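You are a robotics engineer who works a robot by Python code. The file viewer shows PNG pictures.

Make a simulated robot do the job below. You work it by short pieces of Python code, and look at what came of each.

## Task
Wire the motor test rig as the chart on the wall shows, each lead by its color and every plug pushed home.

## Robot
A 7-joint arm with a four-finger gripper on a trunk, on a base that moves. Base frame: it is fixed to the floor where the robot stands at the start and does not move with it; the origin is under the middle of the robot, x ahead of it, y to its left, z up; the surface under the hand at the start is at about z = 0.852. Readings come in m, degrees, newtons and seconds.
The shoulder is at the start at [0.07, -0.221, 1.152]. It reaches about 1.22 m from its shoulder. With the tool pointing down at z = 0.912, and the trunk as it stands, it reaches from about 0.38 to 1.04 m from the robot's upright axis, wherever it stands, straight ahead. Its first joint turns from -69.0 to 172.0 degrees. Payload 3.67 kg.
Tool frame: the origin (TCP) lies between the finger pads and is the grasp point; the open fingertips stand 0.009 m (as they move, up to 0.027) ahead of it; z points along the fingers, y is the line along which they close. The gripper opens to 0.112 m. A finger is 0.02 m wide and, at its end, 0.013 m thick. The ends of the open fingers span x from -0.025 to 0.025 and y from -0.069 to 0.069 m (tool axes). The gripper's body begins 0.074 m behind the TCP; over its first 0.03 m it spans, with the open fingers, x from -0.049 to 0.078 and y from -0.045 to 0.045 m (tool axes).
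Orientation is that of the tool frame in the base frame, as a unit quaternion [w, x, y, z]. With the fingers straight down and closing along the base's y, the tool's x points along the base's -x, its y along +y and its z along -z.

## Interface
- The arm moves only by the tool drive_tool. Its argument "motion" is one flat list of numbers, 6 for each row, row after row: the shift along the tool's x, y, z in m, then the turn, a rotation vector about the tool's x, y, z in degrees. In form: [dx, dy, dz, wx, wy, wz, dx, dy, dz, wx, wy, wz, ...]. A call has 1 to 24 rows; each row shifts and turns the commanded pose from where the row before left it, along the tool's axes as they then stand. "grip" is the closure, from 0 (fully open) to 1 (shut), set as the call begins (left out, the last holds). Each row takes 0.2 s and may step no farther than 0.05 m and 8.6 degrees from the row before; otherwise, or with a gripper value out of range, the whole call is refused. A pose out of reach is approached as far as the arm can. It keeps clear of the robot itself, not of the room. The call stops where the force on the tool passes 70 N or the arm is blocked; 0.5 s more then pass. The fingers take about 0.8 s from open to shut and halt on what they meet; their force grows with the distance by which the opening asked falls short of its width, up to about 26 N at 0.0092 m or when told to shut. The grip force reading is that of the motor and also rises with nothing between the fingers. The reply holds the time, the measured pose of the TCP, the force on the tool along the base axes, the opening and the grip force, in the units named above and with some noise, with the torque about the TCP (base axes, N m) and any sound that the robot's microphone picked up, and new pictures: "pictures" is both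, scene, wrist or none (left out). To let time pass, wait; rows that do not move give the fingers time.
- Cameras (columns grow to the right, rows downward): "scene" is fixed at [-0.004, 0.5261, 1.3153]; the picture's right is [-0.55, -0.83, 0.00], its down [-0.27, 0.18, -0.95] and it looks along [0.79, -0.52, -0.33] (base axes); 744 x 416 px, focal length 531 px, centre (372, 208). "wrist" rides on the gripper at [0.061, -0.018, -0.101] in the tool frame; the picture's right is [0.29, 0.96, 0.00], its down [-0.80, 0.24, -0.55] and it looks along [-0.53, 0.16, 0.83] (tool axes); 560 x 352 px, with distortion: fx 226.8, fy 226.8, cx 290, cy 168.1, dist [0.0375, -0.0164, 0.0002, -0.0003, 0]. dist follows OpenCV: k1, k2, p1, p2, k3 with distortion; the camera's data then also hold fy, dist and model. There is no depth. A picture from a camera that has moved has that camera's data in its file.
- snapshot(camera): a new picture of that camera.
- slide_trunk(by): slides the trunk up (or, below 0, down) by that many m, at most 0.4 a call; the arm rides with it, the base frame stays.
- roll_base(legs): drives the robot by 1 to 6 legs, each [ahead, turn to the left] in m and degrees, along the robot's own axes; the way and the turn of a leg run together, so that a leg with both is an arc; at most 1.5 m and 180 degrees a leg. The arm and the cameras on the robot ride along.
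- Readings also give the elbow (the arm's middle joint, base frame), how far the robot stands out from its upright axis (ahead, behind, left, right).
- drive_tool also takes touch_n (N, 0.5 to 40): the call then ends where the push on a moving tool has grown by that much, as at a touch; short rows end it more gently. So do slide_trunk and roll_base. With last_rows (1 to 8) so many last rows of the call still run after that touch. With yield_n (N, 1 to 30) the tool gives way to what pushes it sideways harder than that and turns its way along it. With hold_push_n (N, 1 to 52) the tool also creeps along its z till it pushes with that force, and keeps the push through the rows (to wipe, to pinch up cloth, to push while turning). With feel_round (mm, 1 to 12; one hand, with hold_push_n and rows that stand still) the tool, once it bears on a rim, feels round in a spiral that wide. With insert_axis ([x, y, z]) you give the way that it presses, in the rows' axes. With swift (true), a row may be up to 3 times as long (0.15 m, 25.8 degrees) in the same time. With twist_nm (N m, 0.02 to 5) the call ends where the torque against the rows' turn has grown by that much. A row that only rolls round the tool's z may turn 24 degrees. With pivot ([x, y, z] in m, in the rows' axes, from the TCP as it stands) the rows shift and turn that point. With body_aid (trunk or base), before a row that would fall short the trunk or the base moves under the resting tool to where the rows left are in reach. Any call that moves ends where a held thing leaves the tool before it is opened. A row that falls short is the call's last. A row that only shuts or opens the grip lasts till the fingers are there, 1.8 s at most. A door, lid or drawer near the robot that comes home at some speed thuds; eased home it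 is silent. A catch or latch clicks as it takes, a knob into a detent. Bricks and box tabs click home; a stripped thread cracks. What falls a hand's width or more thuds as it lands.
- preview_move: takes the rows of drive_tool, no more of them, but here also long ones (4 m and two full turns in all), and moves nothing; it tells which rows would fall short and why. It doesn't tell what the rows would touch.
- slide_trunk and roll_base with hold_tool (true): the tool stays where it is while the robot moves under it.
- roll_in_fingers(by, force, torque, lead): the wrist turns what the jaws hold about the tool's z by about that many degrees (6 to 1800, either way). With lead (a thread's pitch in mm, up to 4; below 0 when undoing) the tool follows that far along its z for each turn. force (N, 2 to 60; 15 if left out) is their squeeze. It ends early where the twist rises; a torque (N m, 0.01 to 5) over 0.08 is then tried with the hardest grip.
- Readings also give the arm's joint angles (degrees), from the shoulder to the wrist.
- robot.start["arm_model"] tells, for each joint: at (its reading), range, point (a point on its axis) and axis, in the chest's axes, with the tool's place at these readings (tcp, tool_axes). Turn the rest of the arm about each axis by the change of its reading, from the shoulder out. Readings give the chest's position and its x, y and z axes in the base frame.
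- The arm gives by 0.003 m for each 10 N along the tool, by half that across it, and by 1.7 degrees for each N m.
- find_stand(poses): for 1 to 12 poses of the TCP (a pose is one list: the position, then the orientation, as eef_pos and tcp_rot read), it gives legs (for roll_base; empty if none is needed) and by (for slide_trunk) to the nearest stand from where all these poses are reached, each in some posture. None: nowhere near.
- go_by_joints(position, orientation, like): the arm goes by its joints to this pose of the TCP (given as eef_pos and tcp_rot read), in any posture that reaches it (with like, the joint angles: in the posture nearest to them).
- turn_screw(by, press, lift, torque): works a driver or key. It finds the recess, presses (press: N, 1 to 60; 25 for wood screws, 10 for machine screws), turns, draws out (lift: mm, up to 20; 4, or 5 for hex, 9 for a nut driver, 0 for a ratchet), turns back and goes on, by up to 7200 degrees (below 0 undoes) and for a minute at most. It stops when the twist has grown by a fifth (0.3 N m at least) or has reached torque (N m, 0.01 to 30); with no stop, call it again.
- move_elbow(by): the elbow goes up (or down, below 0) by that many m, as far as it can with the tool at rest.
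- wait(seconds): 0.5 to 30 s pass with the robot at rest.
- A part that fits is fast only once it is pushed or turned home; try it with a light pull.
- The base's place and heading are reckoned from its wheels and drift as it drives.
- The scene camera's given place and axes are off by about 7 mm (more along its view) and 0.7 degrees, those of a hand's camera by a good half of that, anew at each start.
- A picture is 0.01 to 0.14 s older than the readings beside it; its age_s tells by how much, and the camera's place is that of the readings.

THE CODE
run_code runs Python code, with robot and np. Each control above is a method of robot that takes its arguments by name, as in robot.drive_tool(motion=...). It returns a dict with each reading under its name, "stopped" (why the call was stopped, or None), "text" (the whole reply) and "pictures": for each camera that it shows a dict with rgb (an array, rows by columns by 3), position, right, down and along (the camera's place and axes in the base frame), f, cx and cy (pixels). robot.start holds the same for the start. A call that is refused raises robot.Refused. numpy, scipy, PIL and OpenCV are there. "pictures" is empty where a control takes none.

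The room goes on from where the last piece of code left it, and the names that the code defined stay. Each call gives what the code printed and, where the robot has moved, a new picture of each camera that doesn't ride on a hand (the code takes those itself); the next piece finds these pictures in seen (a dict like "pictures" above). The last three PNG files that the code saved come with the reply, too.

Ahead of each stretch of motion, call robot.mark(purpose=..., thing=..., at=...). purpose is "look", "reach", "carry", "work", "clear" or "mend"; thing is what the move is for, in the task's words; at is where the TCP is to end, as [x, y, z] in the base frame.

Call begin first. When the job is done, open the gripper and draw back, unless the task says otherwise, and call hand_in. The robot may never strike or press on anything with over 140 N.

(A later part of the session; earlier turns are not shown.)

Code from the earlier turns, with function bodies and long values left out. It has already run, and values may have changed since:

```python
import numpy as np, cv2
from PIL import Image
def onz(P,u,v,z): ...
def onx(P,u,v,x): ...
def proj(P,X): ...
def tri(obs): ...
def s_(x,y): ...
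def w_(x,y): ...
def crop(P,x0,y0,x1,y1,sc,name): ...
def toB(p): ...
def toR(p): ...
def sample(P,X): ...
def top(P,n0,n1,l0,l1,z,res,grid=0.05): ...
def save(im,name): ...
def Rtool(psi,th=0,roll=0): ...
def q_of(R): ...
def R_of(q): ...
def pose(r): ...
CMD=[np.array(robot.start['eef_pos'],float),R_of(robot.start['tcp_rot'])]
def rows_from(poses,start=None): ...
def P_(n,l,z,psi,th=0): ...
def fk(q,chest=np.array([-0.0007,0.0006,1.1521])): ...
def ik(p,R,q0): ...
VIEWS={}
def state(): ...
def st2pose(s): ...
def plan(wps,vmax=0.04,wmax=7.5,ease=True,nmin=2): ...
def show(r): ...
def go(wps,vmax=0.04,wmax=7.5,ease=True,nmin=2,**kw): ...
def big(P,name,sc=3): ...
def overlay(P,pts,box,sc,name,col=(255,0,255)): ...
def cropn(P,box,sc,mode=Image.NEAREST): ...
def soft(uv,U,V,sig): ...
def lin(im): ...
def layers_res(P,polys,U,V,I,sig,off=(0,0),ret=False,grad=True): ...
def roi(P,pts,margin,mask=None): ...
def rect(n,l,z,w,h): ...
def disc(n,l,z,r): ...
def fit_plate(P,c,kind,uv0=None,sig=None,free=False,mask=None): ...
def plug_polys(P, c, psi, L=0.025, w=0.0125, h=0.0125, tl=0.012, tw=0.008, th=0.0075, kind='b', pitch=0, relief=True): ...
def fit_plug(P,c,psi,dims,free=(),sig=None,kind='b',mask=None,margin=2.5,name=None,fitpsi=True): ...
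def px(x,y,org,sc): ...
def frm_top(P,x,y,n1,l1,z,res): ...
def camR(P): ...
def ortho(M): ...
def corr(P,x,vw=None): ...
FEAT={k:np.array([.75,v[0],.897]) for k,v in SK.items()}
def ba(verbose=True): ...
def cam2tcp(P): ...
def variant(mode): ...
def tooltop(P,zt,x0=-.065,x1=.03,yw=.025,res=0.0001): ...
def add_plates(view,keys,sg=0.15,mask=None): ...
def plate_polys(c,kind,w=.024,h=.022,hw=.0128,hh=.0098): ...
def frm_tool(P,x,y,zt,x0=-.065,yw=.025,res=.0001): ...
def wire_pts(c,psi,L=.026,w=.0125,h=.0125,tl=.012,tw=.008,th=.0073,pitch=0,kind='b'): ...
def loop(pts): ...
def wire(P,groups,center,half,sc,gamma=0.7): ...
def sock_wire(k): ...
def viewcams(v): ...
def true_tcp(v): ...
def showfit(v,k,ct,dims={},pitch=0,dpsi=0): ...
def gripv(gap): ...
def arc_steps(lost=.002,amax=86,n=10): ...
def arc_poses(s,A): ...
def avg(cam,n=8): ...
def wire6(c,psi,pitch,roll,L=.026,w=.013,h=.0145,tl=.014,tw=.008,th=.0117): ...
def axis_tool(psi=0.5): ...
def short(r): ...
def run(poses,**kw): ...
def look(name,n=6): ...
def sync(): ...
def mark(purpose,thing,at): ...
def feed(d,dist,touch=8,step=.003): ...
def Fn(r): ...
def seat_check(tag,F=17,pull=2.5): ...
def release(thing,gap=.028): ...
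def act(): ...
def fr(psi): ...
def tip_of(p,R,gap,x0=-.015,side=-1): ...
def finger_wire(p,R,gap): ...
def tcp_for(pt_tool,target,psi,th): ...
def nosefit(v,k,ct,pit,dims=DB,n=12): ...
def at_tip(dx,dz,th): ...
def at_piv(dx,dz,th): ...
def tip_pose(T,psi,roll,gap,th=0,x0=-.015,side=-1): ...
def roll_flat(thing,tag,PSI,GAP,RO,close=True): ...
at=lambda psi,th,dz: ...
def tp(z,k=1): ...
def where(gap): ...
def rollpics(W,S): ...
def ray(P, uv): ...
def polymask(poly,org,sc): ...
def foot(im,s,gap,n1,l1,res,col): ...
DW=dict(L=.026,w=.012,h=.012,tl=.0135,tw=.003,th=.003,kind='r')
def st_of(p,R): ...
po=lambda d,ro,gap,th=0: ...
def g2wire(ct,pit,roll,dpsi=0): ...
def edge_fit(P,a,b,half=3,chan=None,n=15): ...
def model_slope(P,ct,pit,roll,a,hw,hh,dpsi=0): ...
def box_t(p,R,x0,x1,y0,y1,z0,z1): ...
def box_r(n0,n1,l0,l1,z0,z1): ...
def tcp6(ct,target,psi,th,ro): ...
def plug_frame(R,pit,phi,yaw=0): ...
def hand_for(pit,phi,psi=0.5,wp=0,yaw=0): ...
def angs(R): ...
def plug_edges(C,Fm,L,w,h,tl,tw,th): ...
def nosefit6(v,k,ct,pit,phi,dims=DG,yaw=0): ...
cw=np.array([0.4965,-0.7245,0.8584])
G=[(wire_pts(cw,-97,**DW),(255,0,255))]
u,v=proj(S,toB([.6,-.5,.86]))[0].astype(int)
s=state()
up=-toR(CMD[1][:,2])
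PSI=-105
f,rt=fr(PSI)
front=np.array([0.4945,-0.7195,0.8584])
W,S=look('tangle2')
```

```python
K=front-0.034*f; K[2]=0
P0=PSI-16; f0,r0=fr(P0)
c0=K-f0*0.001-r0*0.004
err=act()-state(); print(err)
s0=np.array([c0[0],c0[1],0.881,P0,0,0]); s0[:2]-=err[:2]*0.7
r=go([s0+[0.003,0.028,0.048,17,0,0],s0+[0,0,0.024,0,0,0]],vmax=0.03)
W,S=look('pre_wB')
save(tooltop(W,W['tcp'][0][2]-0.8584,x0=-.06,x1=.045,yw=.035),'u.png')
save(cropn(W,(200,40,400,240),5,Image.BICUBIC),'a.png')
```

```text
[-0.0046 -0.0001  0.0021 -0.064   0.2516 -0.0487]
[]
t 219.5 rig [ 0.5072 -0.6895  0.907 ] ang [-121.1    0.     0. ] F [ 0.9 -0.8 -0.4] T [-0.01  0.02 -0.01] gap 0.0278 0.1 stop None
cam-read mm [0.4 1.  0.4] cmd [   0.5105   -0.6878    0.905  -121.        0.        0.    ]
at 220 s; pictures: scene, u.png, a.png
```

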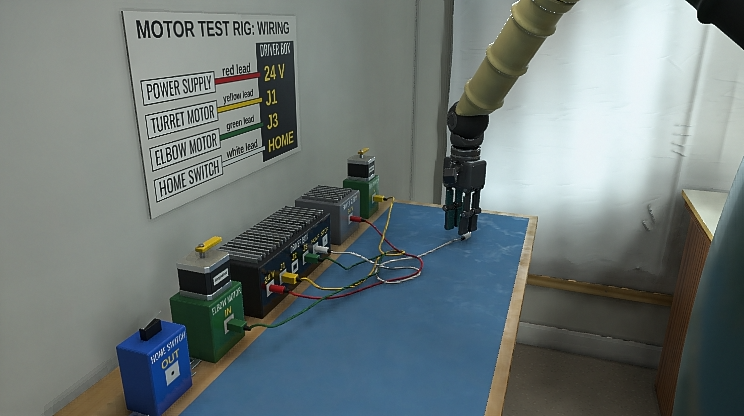

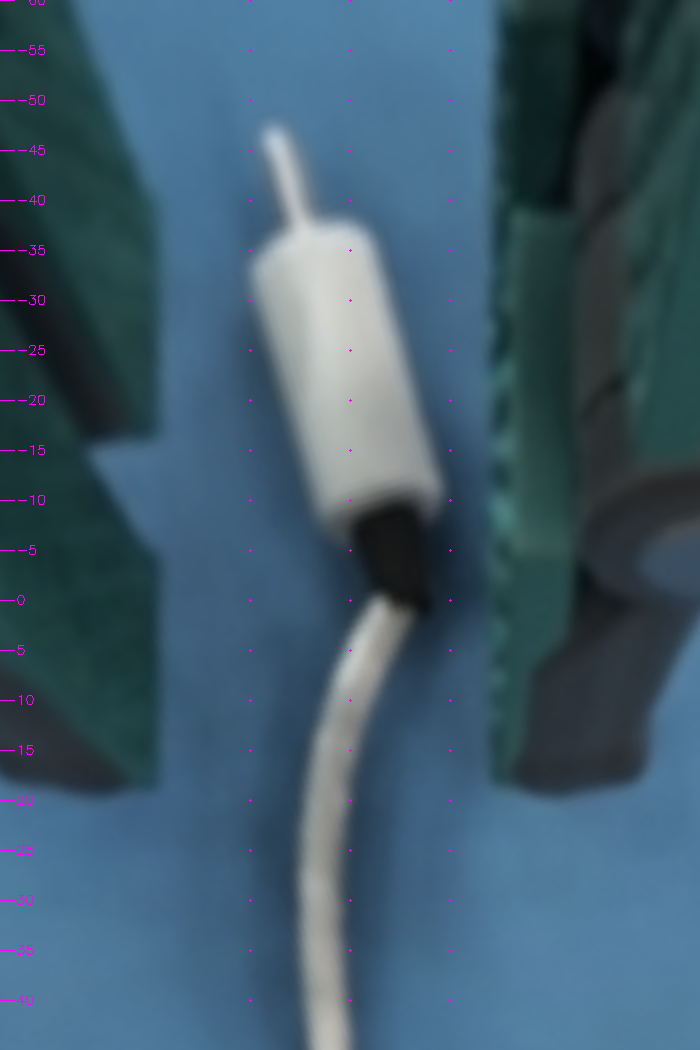

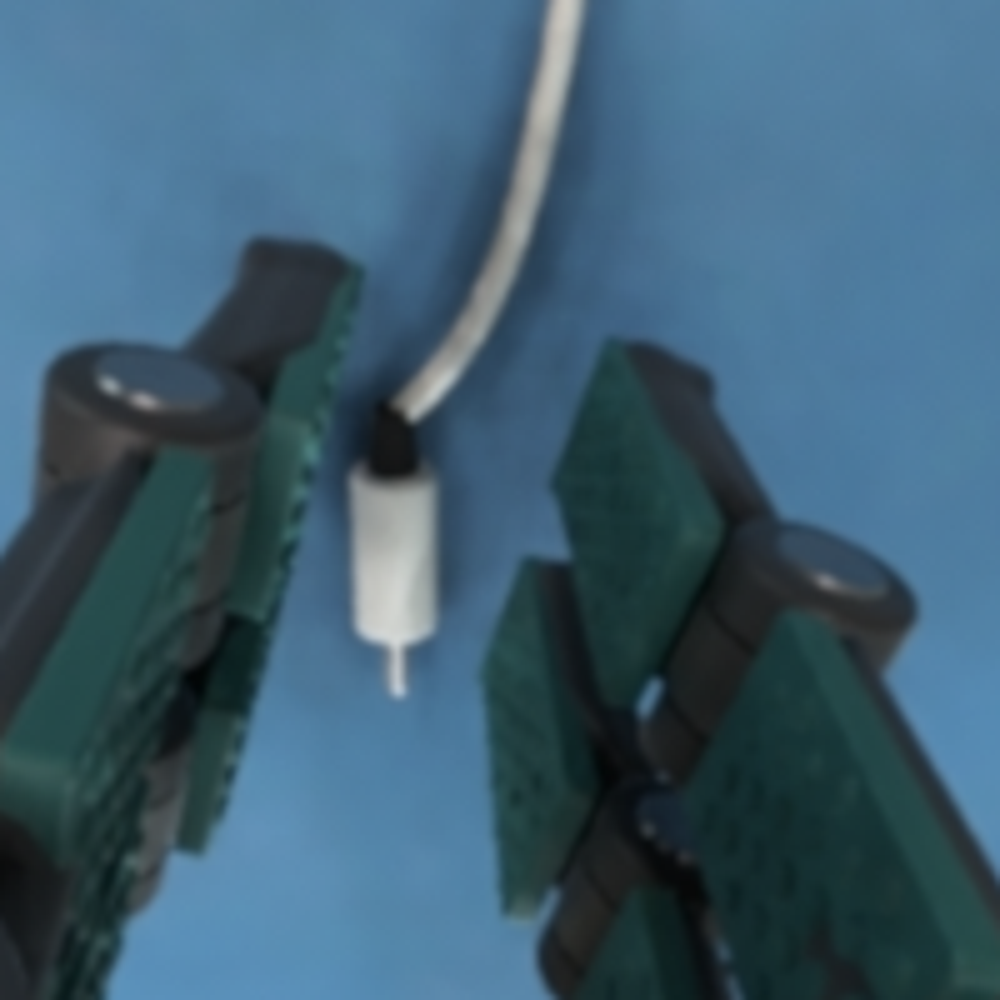

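```python
s=state(); f0,r0=fr(s[3]); piv=s[:3]+f0*0.019-r0*0.0005
P1=s[3]+6.5; f1,r1=fr(P1); c1=piv-f1*0.0183
t=np.array([c1[0],c1[1],0.8793,P1,0,0])
mark('reach','white lead plug',t[:3]+err[:3]*[.7,.7,.7])
r=run([st2pose(s+(t-s)*np.array([.6,.6,.35,.6,0,0])),st2pose(s+(t-s)*np.array([1,1,.7,1,0,0])),st2pose(t+[0,0,0.0025,0,0,0]),st2pose(t)],touch_n=2.5)
print(act())
if act()[2]<0.8825:
    r=run([tuple(CMD)],grip=1.0)
W,S=look('grip_wB')
save(tooltop(W,W['tcp'][0][2]-0.8584,x0=-.06,x1=.045,yw=.035),'u.png')
save(np.hstack([cropn(VIEWS[k][0],(225,90,345,220),7,Image.BICUBIC) for k in ['grip_wB','grip_wA']]),'a.png')
```

```text
[]
t 221.1 rig [ 0.5074 -0.6883  0.881 ] ang [-114.67   -0.11   -0.23] F [ 0.1  0.2 -0.4] T [0.   0.   0.01] gap 0.0278 0.0 stop None
[   0.5074   -0.6883    0.881  -114.6706   -0.1064   -0.2332]
['mean force: [-0.03, 0.0, -0.04]']
t 221.6 rig [ 0.5075 -0.6885  0.8807] ang [-114.67   -0.11   -0.23] F [-0.3 -0.2  0. ] T [-0.02  0.04  0.02] gap 0.0125 26.6 stop None
cam-read mm [-0.3  3.  -0.2] cmd [   0.5087   -0.6877    0.8793 -114.5       0.        0.    ]
at 222 s; pictures: scene, u.png, a.png
```

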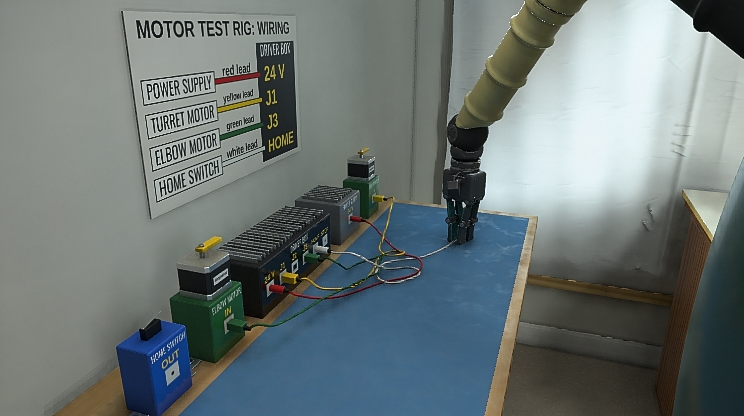

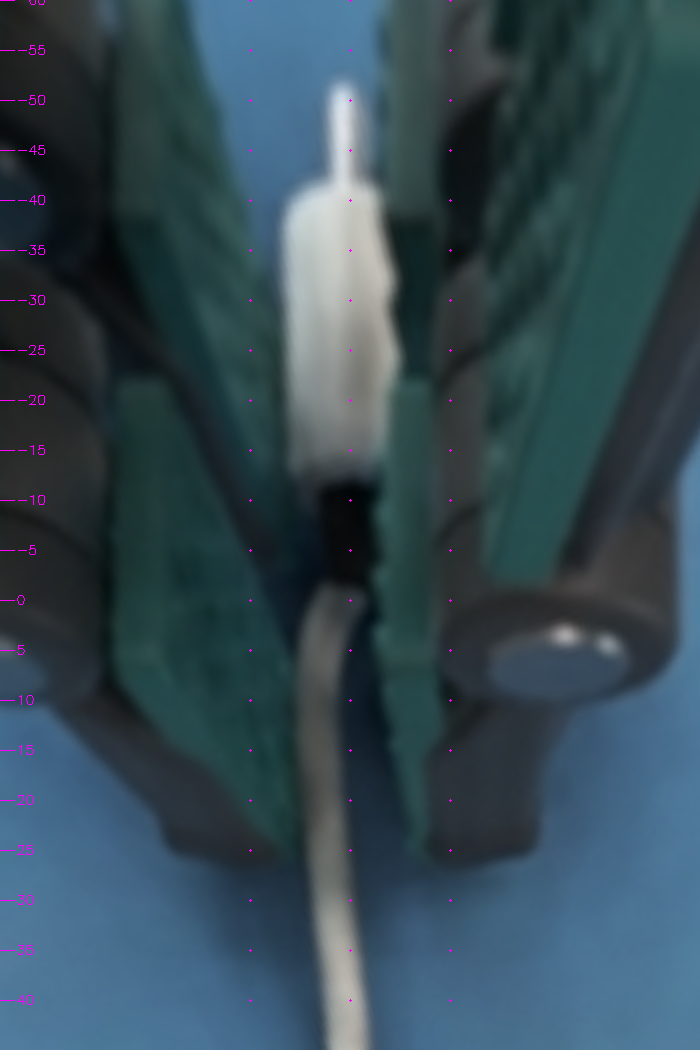

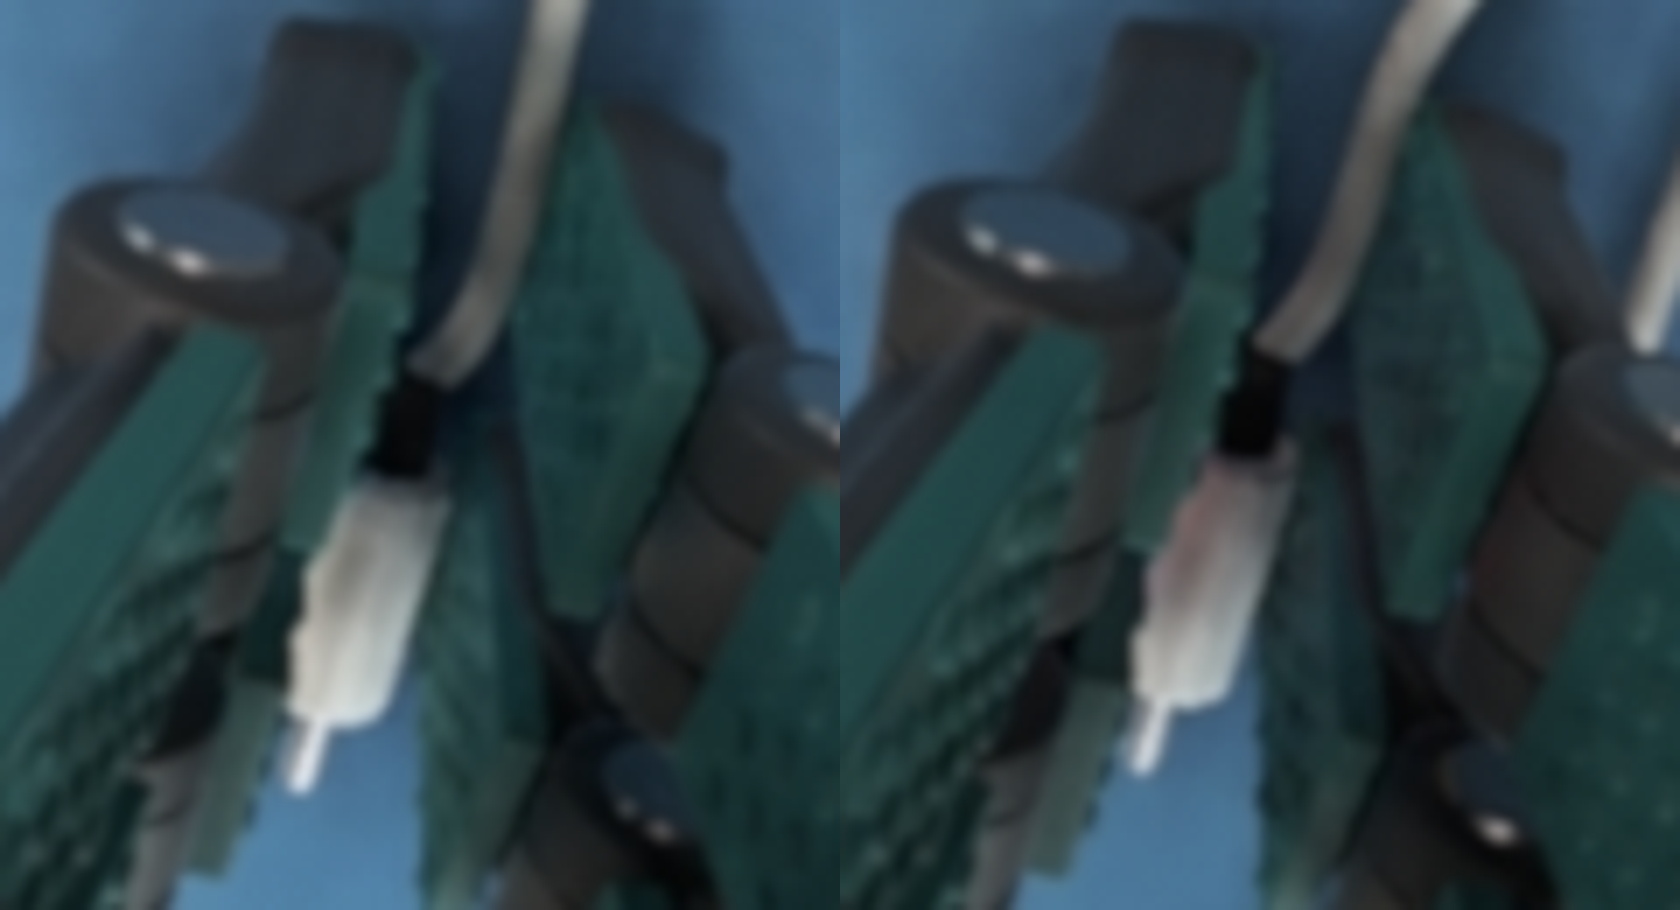

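```python
ct=[-0.0373,0.0002,0.023]
mark('carry','white lead plug to HOME SWITCH',tcp_for(ct,FEAT['hs'],0.5,1))
s=state()
wps=[s+[0.002,0.006,0.028,3,0,0],[0.515,-0.61,0.96,-85,0,0],[0.52,-0.50,0.975,-50,0,0],[0.535,-0.39,0.965,-20,0,0],[0.555,-0.32,0.955,-8,0.5,0]]
ps=plan(wps,0.028,7.2); print(len(ps))
r=run(ps)
W,S=look('mid_wB')
big(S,'s.png',2)
save(top(S,0.42,0.80,-0.85,-0.05,0.857,0.0005),'t.png')
big(W,'w.png',3)
```

```text
18
[]
t 225.6 rig [ 0.5519 -0.3185  0.9582] ang [-8.03  0.14  0.08] F [-0.6  0.2 -0.1] T [-0.03  0.04  0.02] gap 0.0125 25.8 stop None
cam-read mm [-1.7  0.1 -0.8] cmd [ 0.555 -0.32   0.955 -8.     0.5    0.   ]
at 226 s; pictures: scene, s.png, t.png, w.png
```

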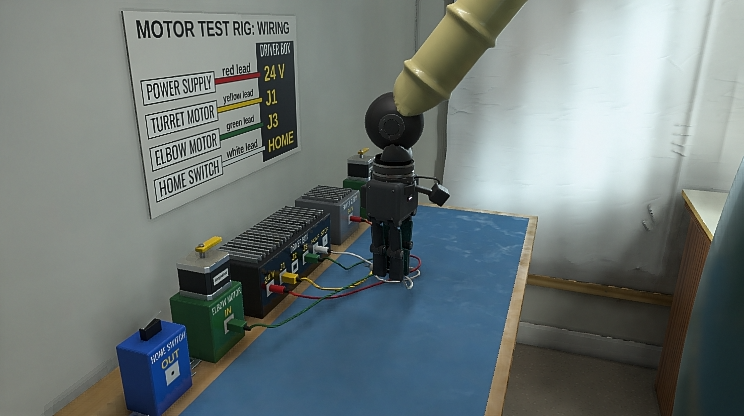

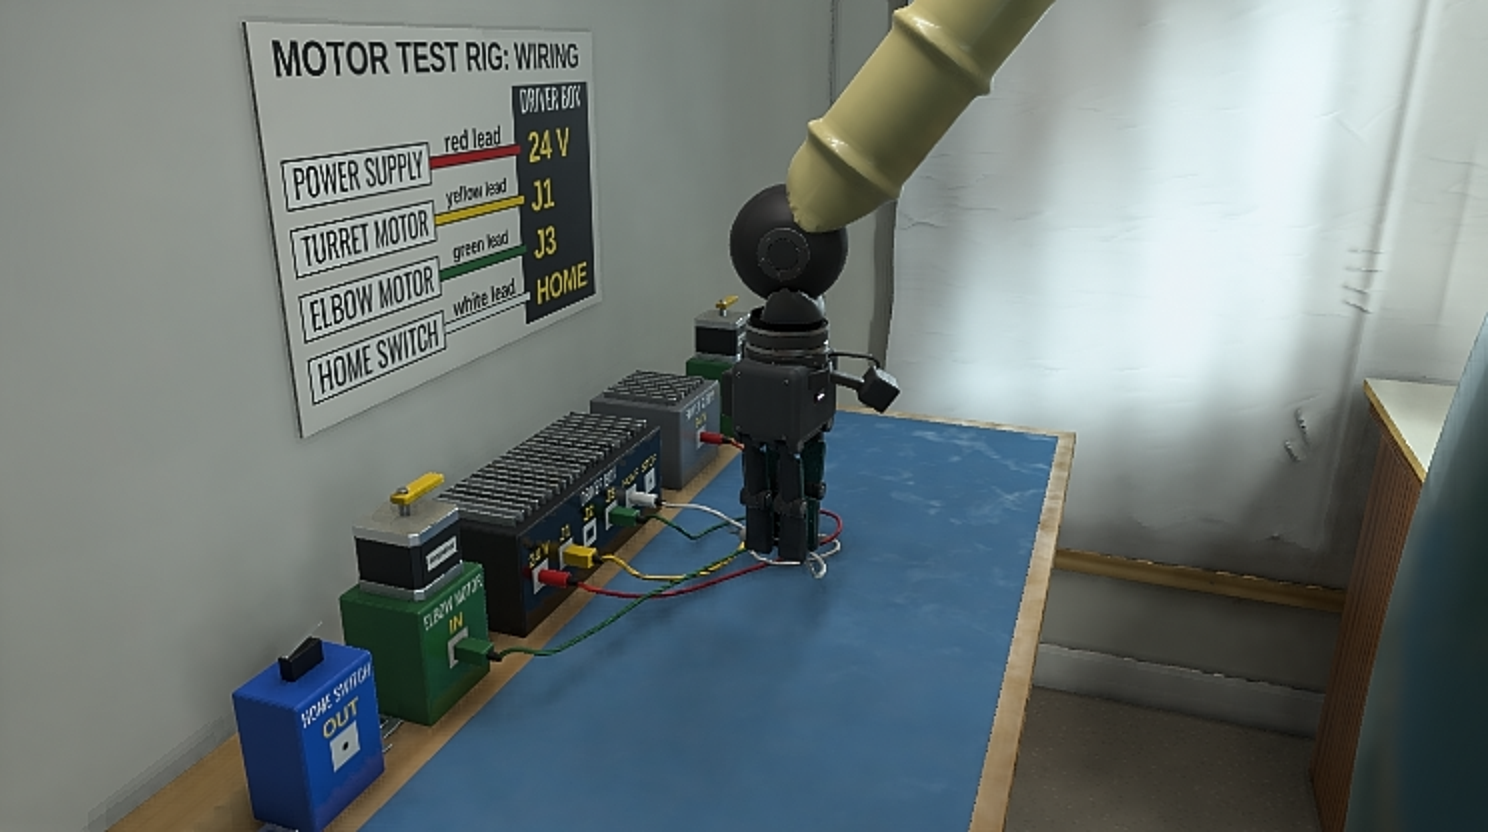

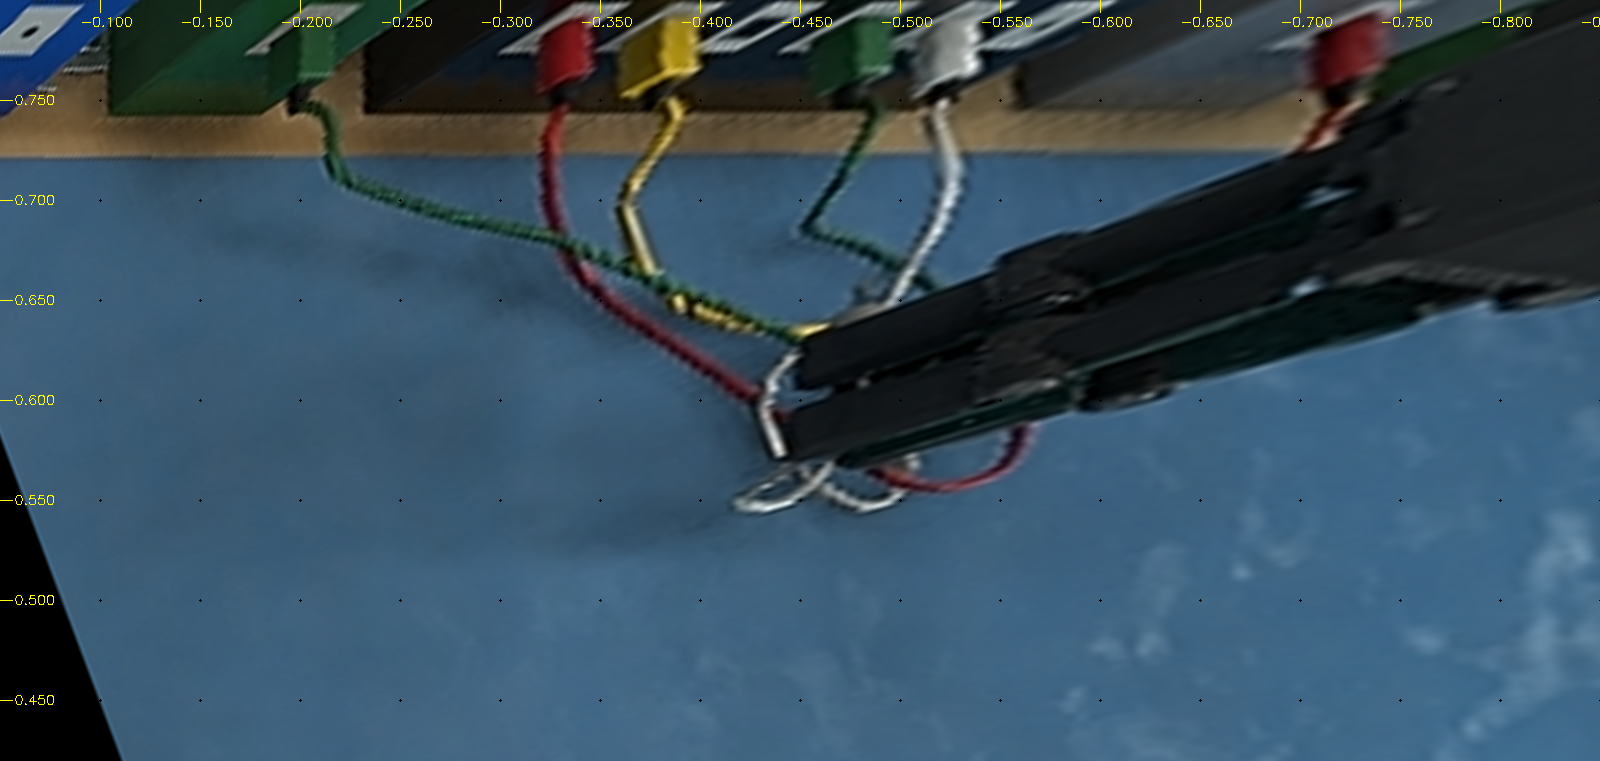

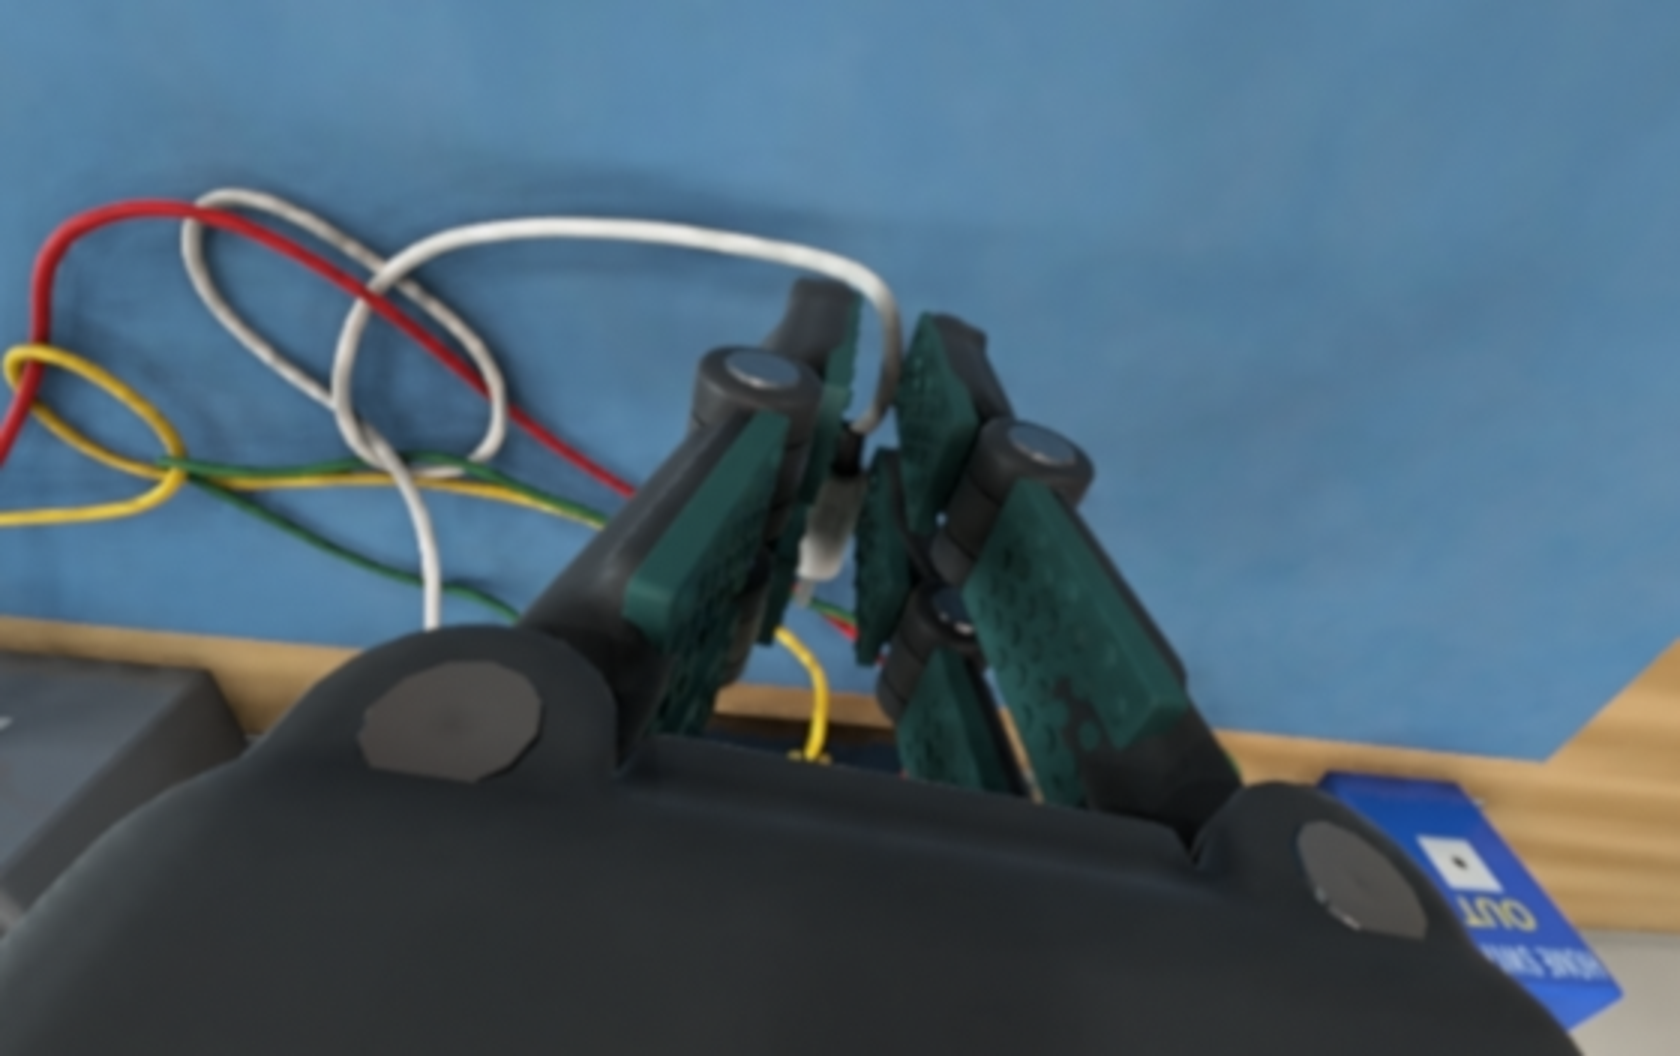

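```python
r=go([[0.585,-0.20,0.942,-2,0.8,0]],vmax=0.012)
W,S=look('mid2_wB')
big(S,'s.png',2)
save(top(S,0.42,0.80,-0.85,-0.05,0.857,0.0005),'t.png')
big(W,'w.png',3)
```

```text
[]
t 228.4 rig [ 0.5834 -0.1995  0.9417] ang [-1.94  0.57  0.3 ] F [-0.  -0.7 -0.2] T [-0.03 -0.03  0.01] gap 0.0125 25.5 stop None
cam-read mm [0.2 0.9 0.8] cmd [ 0.585 -0.2    0.942 -2.     0.8    0.   ]
at 228 s; pictures: scene, s.png, t.png, w.png
```

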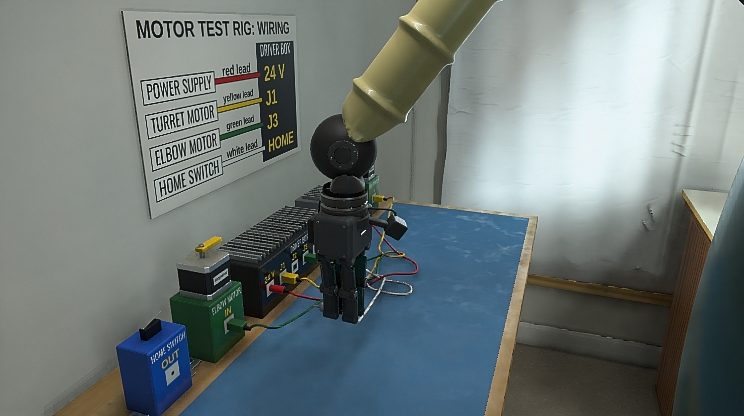

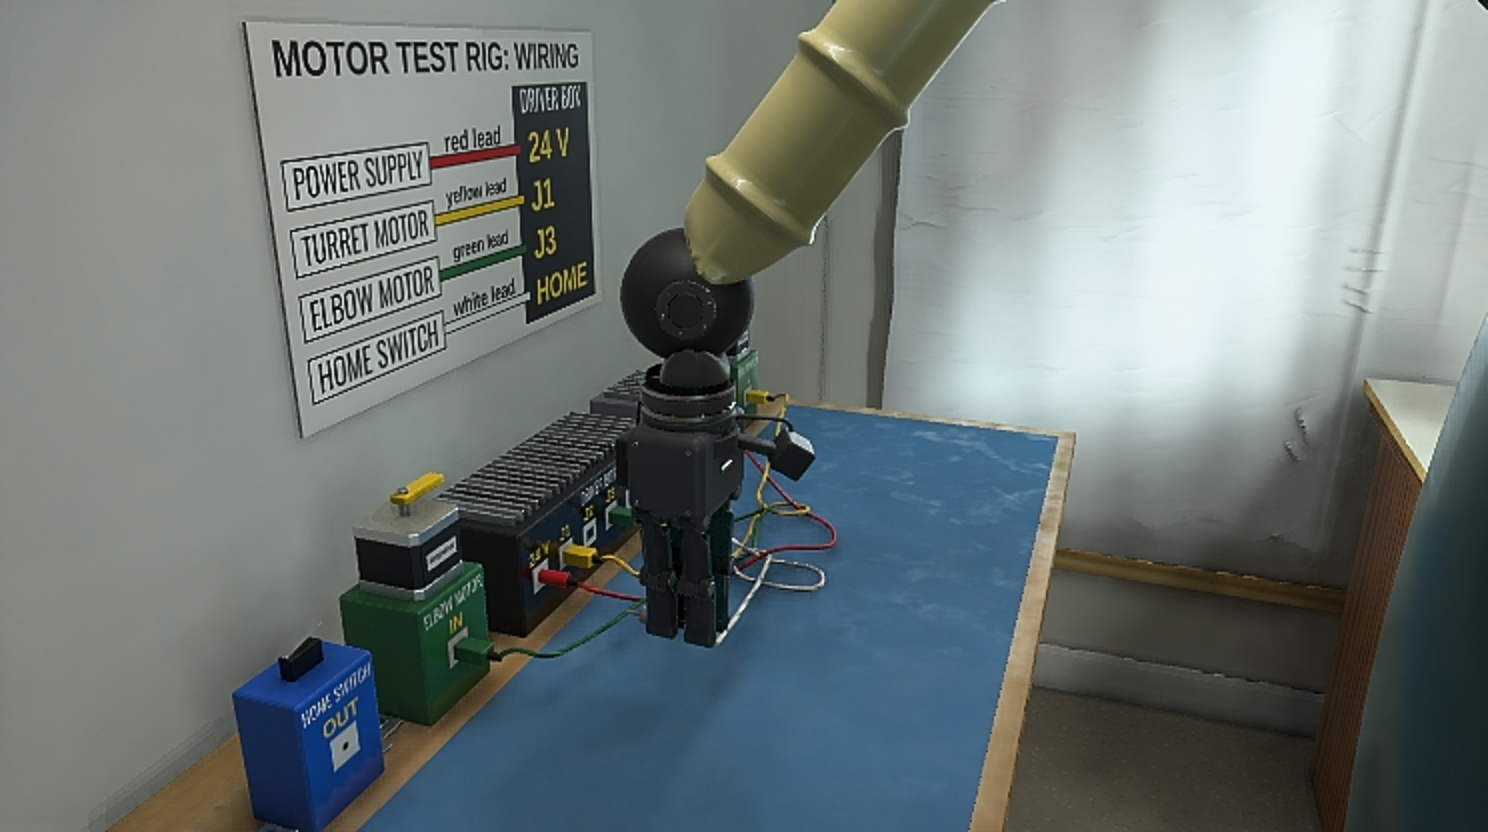

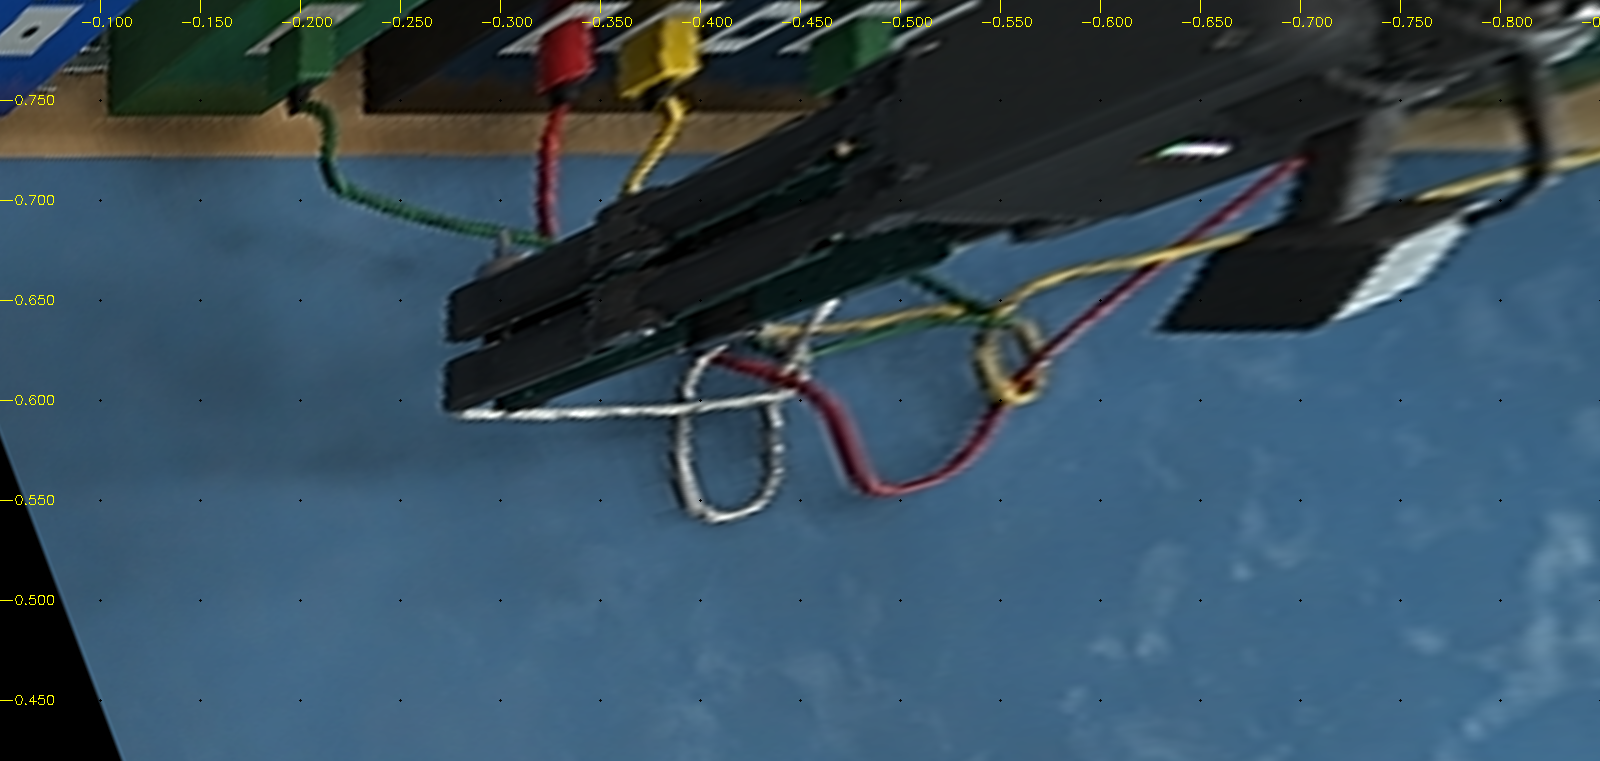

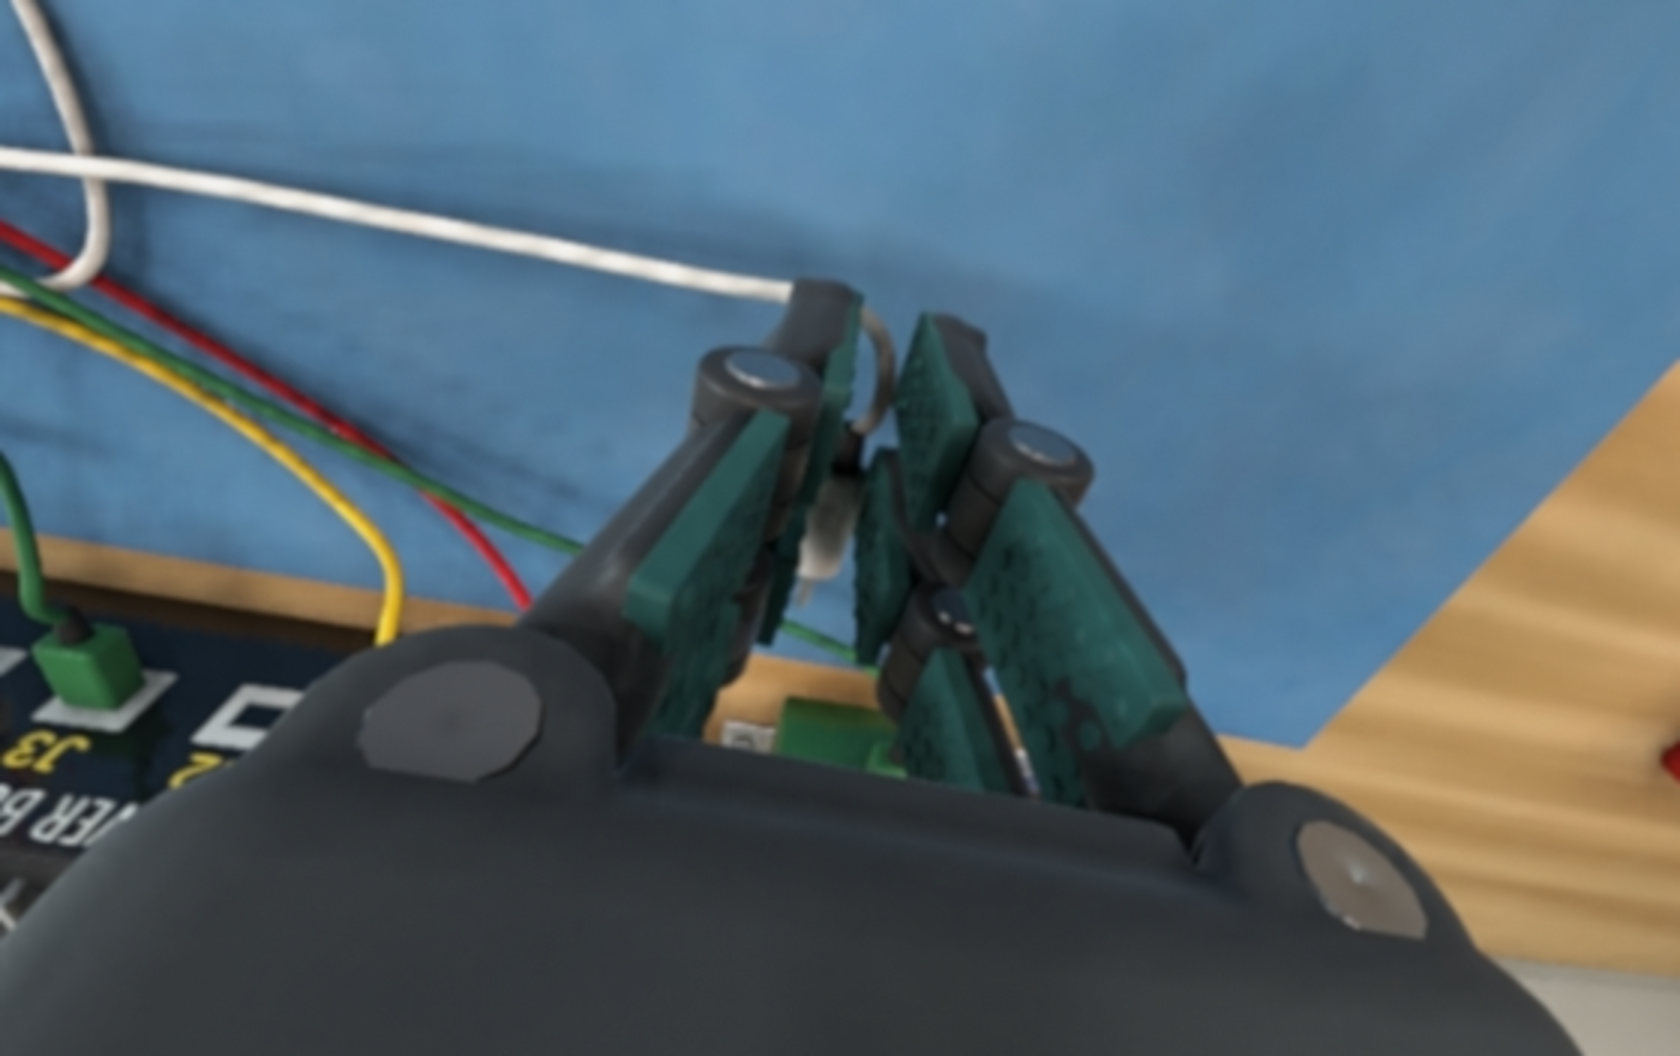

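```python
err=act()-state(); print(err)
pre=np.r_[tcp_for(ct,FEAT['hs']+[-0.024,0,0],0.5,1.2),0.5,1.2,0]; print(pre)
ps=plan([[0.612,-0.10,0.930,0,1,0],[0.652,-0.04,0.921,0.5,1.2,0],pre-np.r_[err[:3]*.5,0,0,0]],0.012,7); print(len(ps))
r=run(ps,touch_n=3)
W,S=look('pre_hs')
big(S,'s.png',2)
save(top(S,0.42,0.80,-0.85,-0.05,0.857,0.0005),'t.png')
big(W,'w.png',3)
```

```text
[-0.0016  0.0005 -0.0003  0.0646 -0.2253  0.2997]
[ 0.6851 -0.026   0.9162  0.5     1.2     0.    ]
20
[]
t 237.4 rig [ 0.6838 -0.0259  0.9161] ang [0.6  0.76 0.1 ] F [ 0.4 -0.5 -0.7] T [-0.01  0.01  0.04] gap 0.0125 25.8 stop None
cam-read mm [-1.2 -1.3  1. ] cmd [ 0.6859 -0.0263  0.9164  0.5     1.2    -0.    ]
at 237 s; pictures: scene, s.png, t.png, w.png
```

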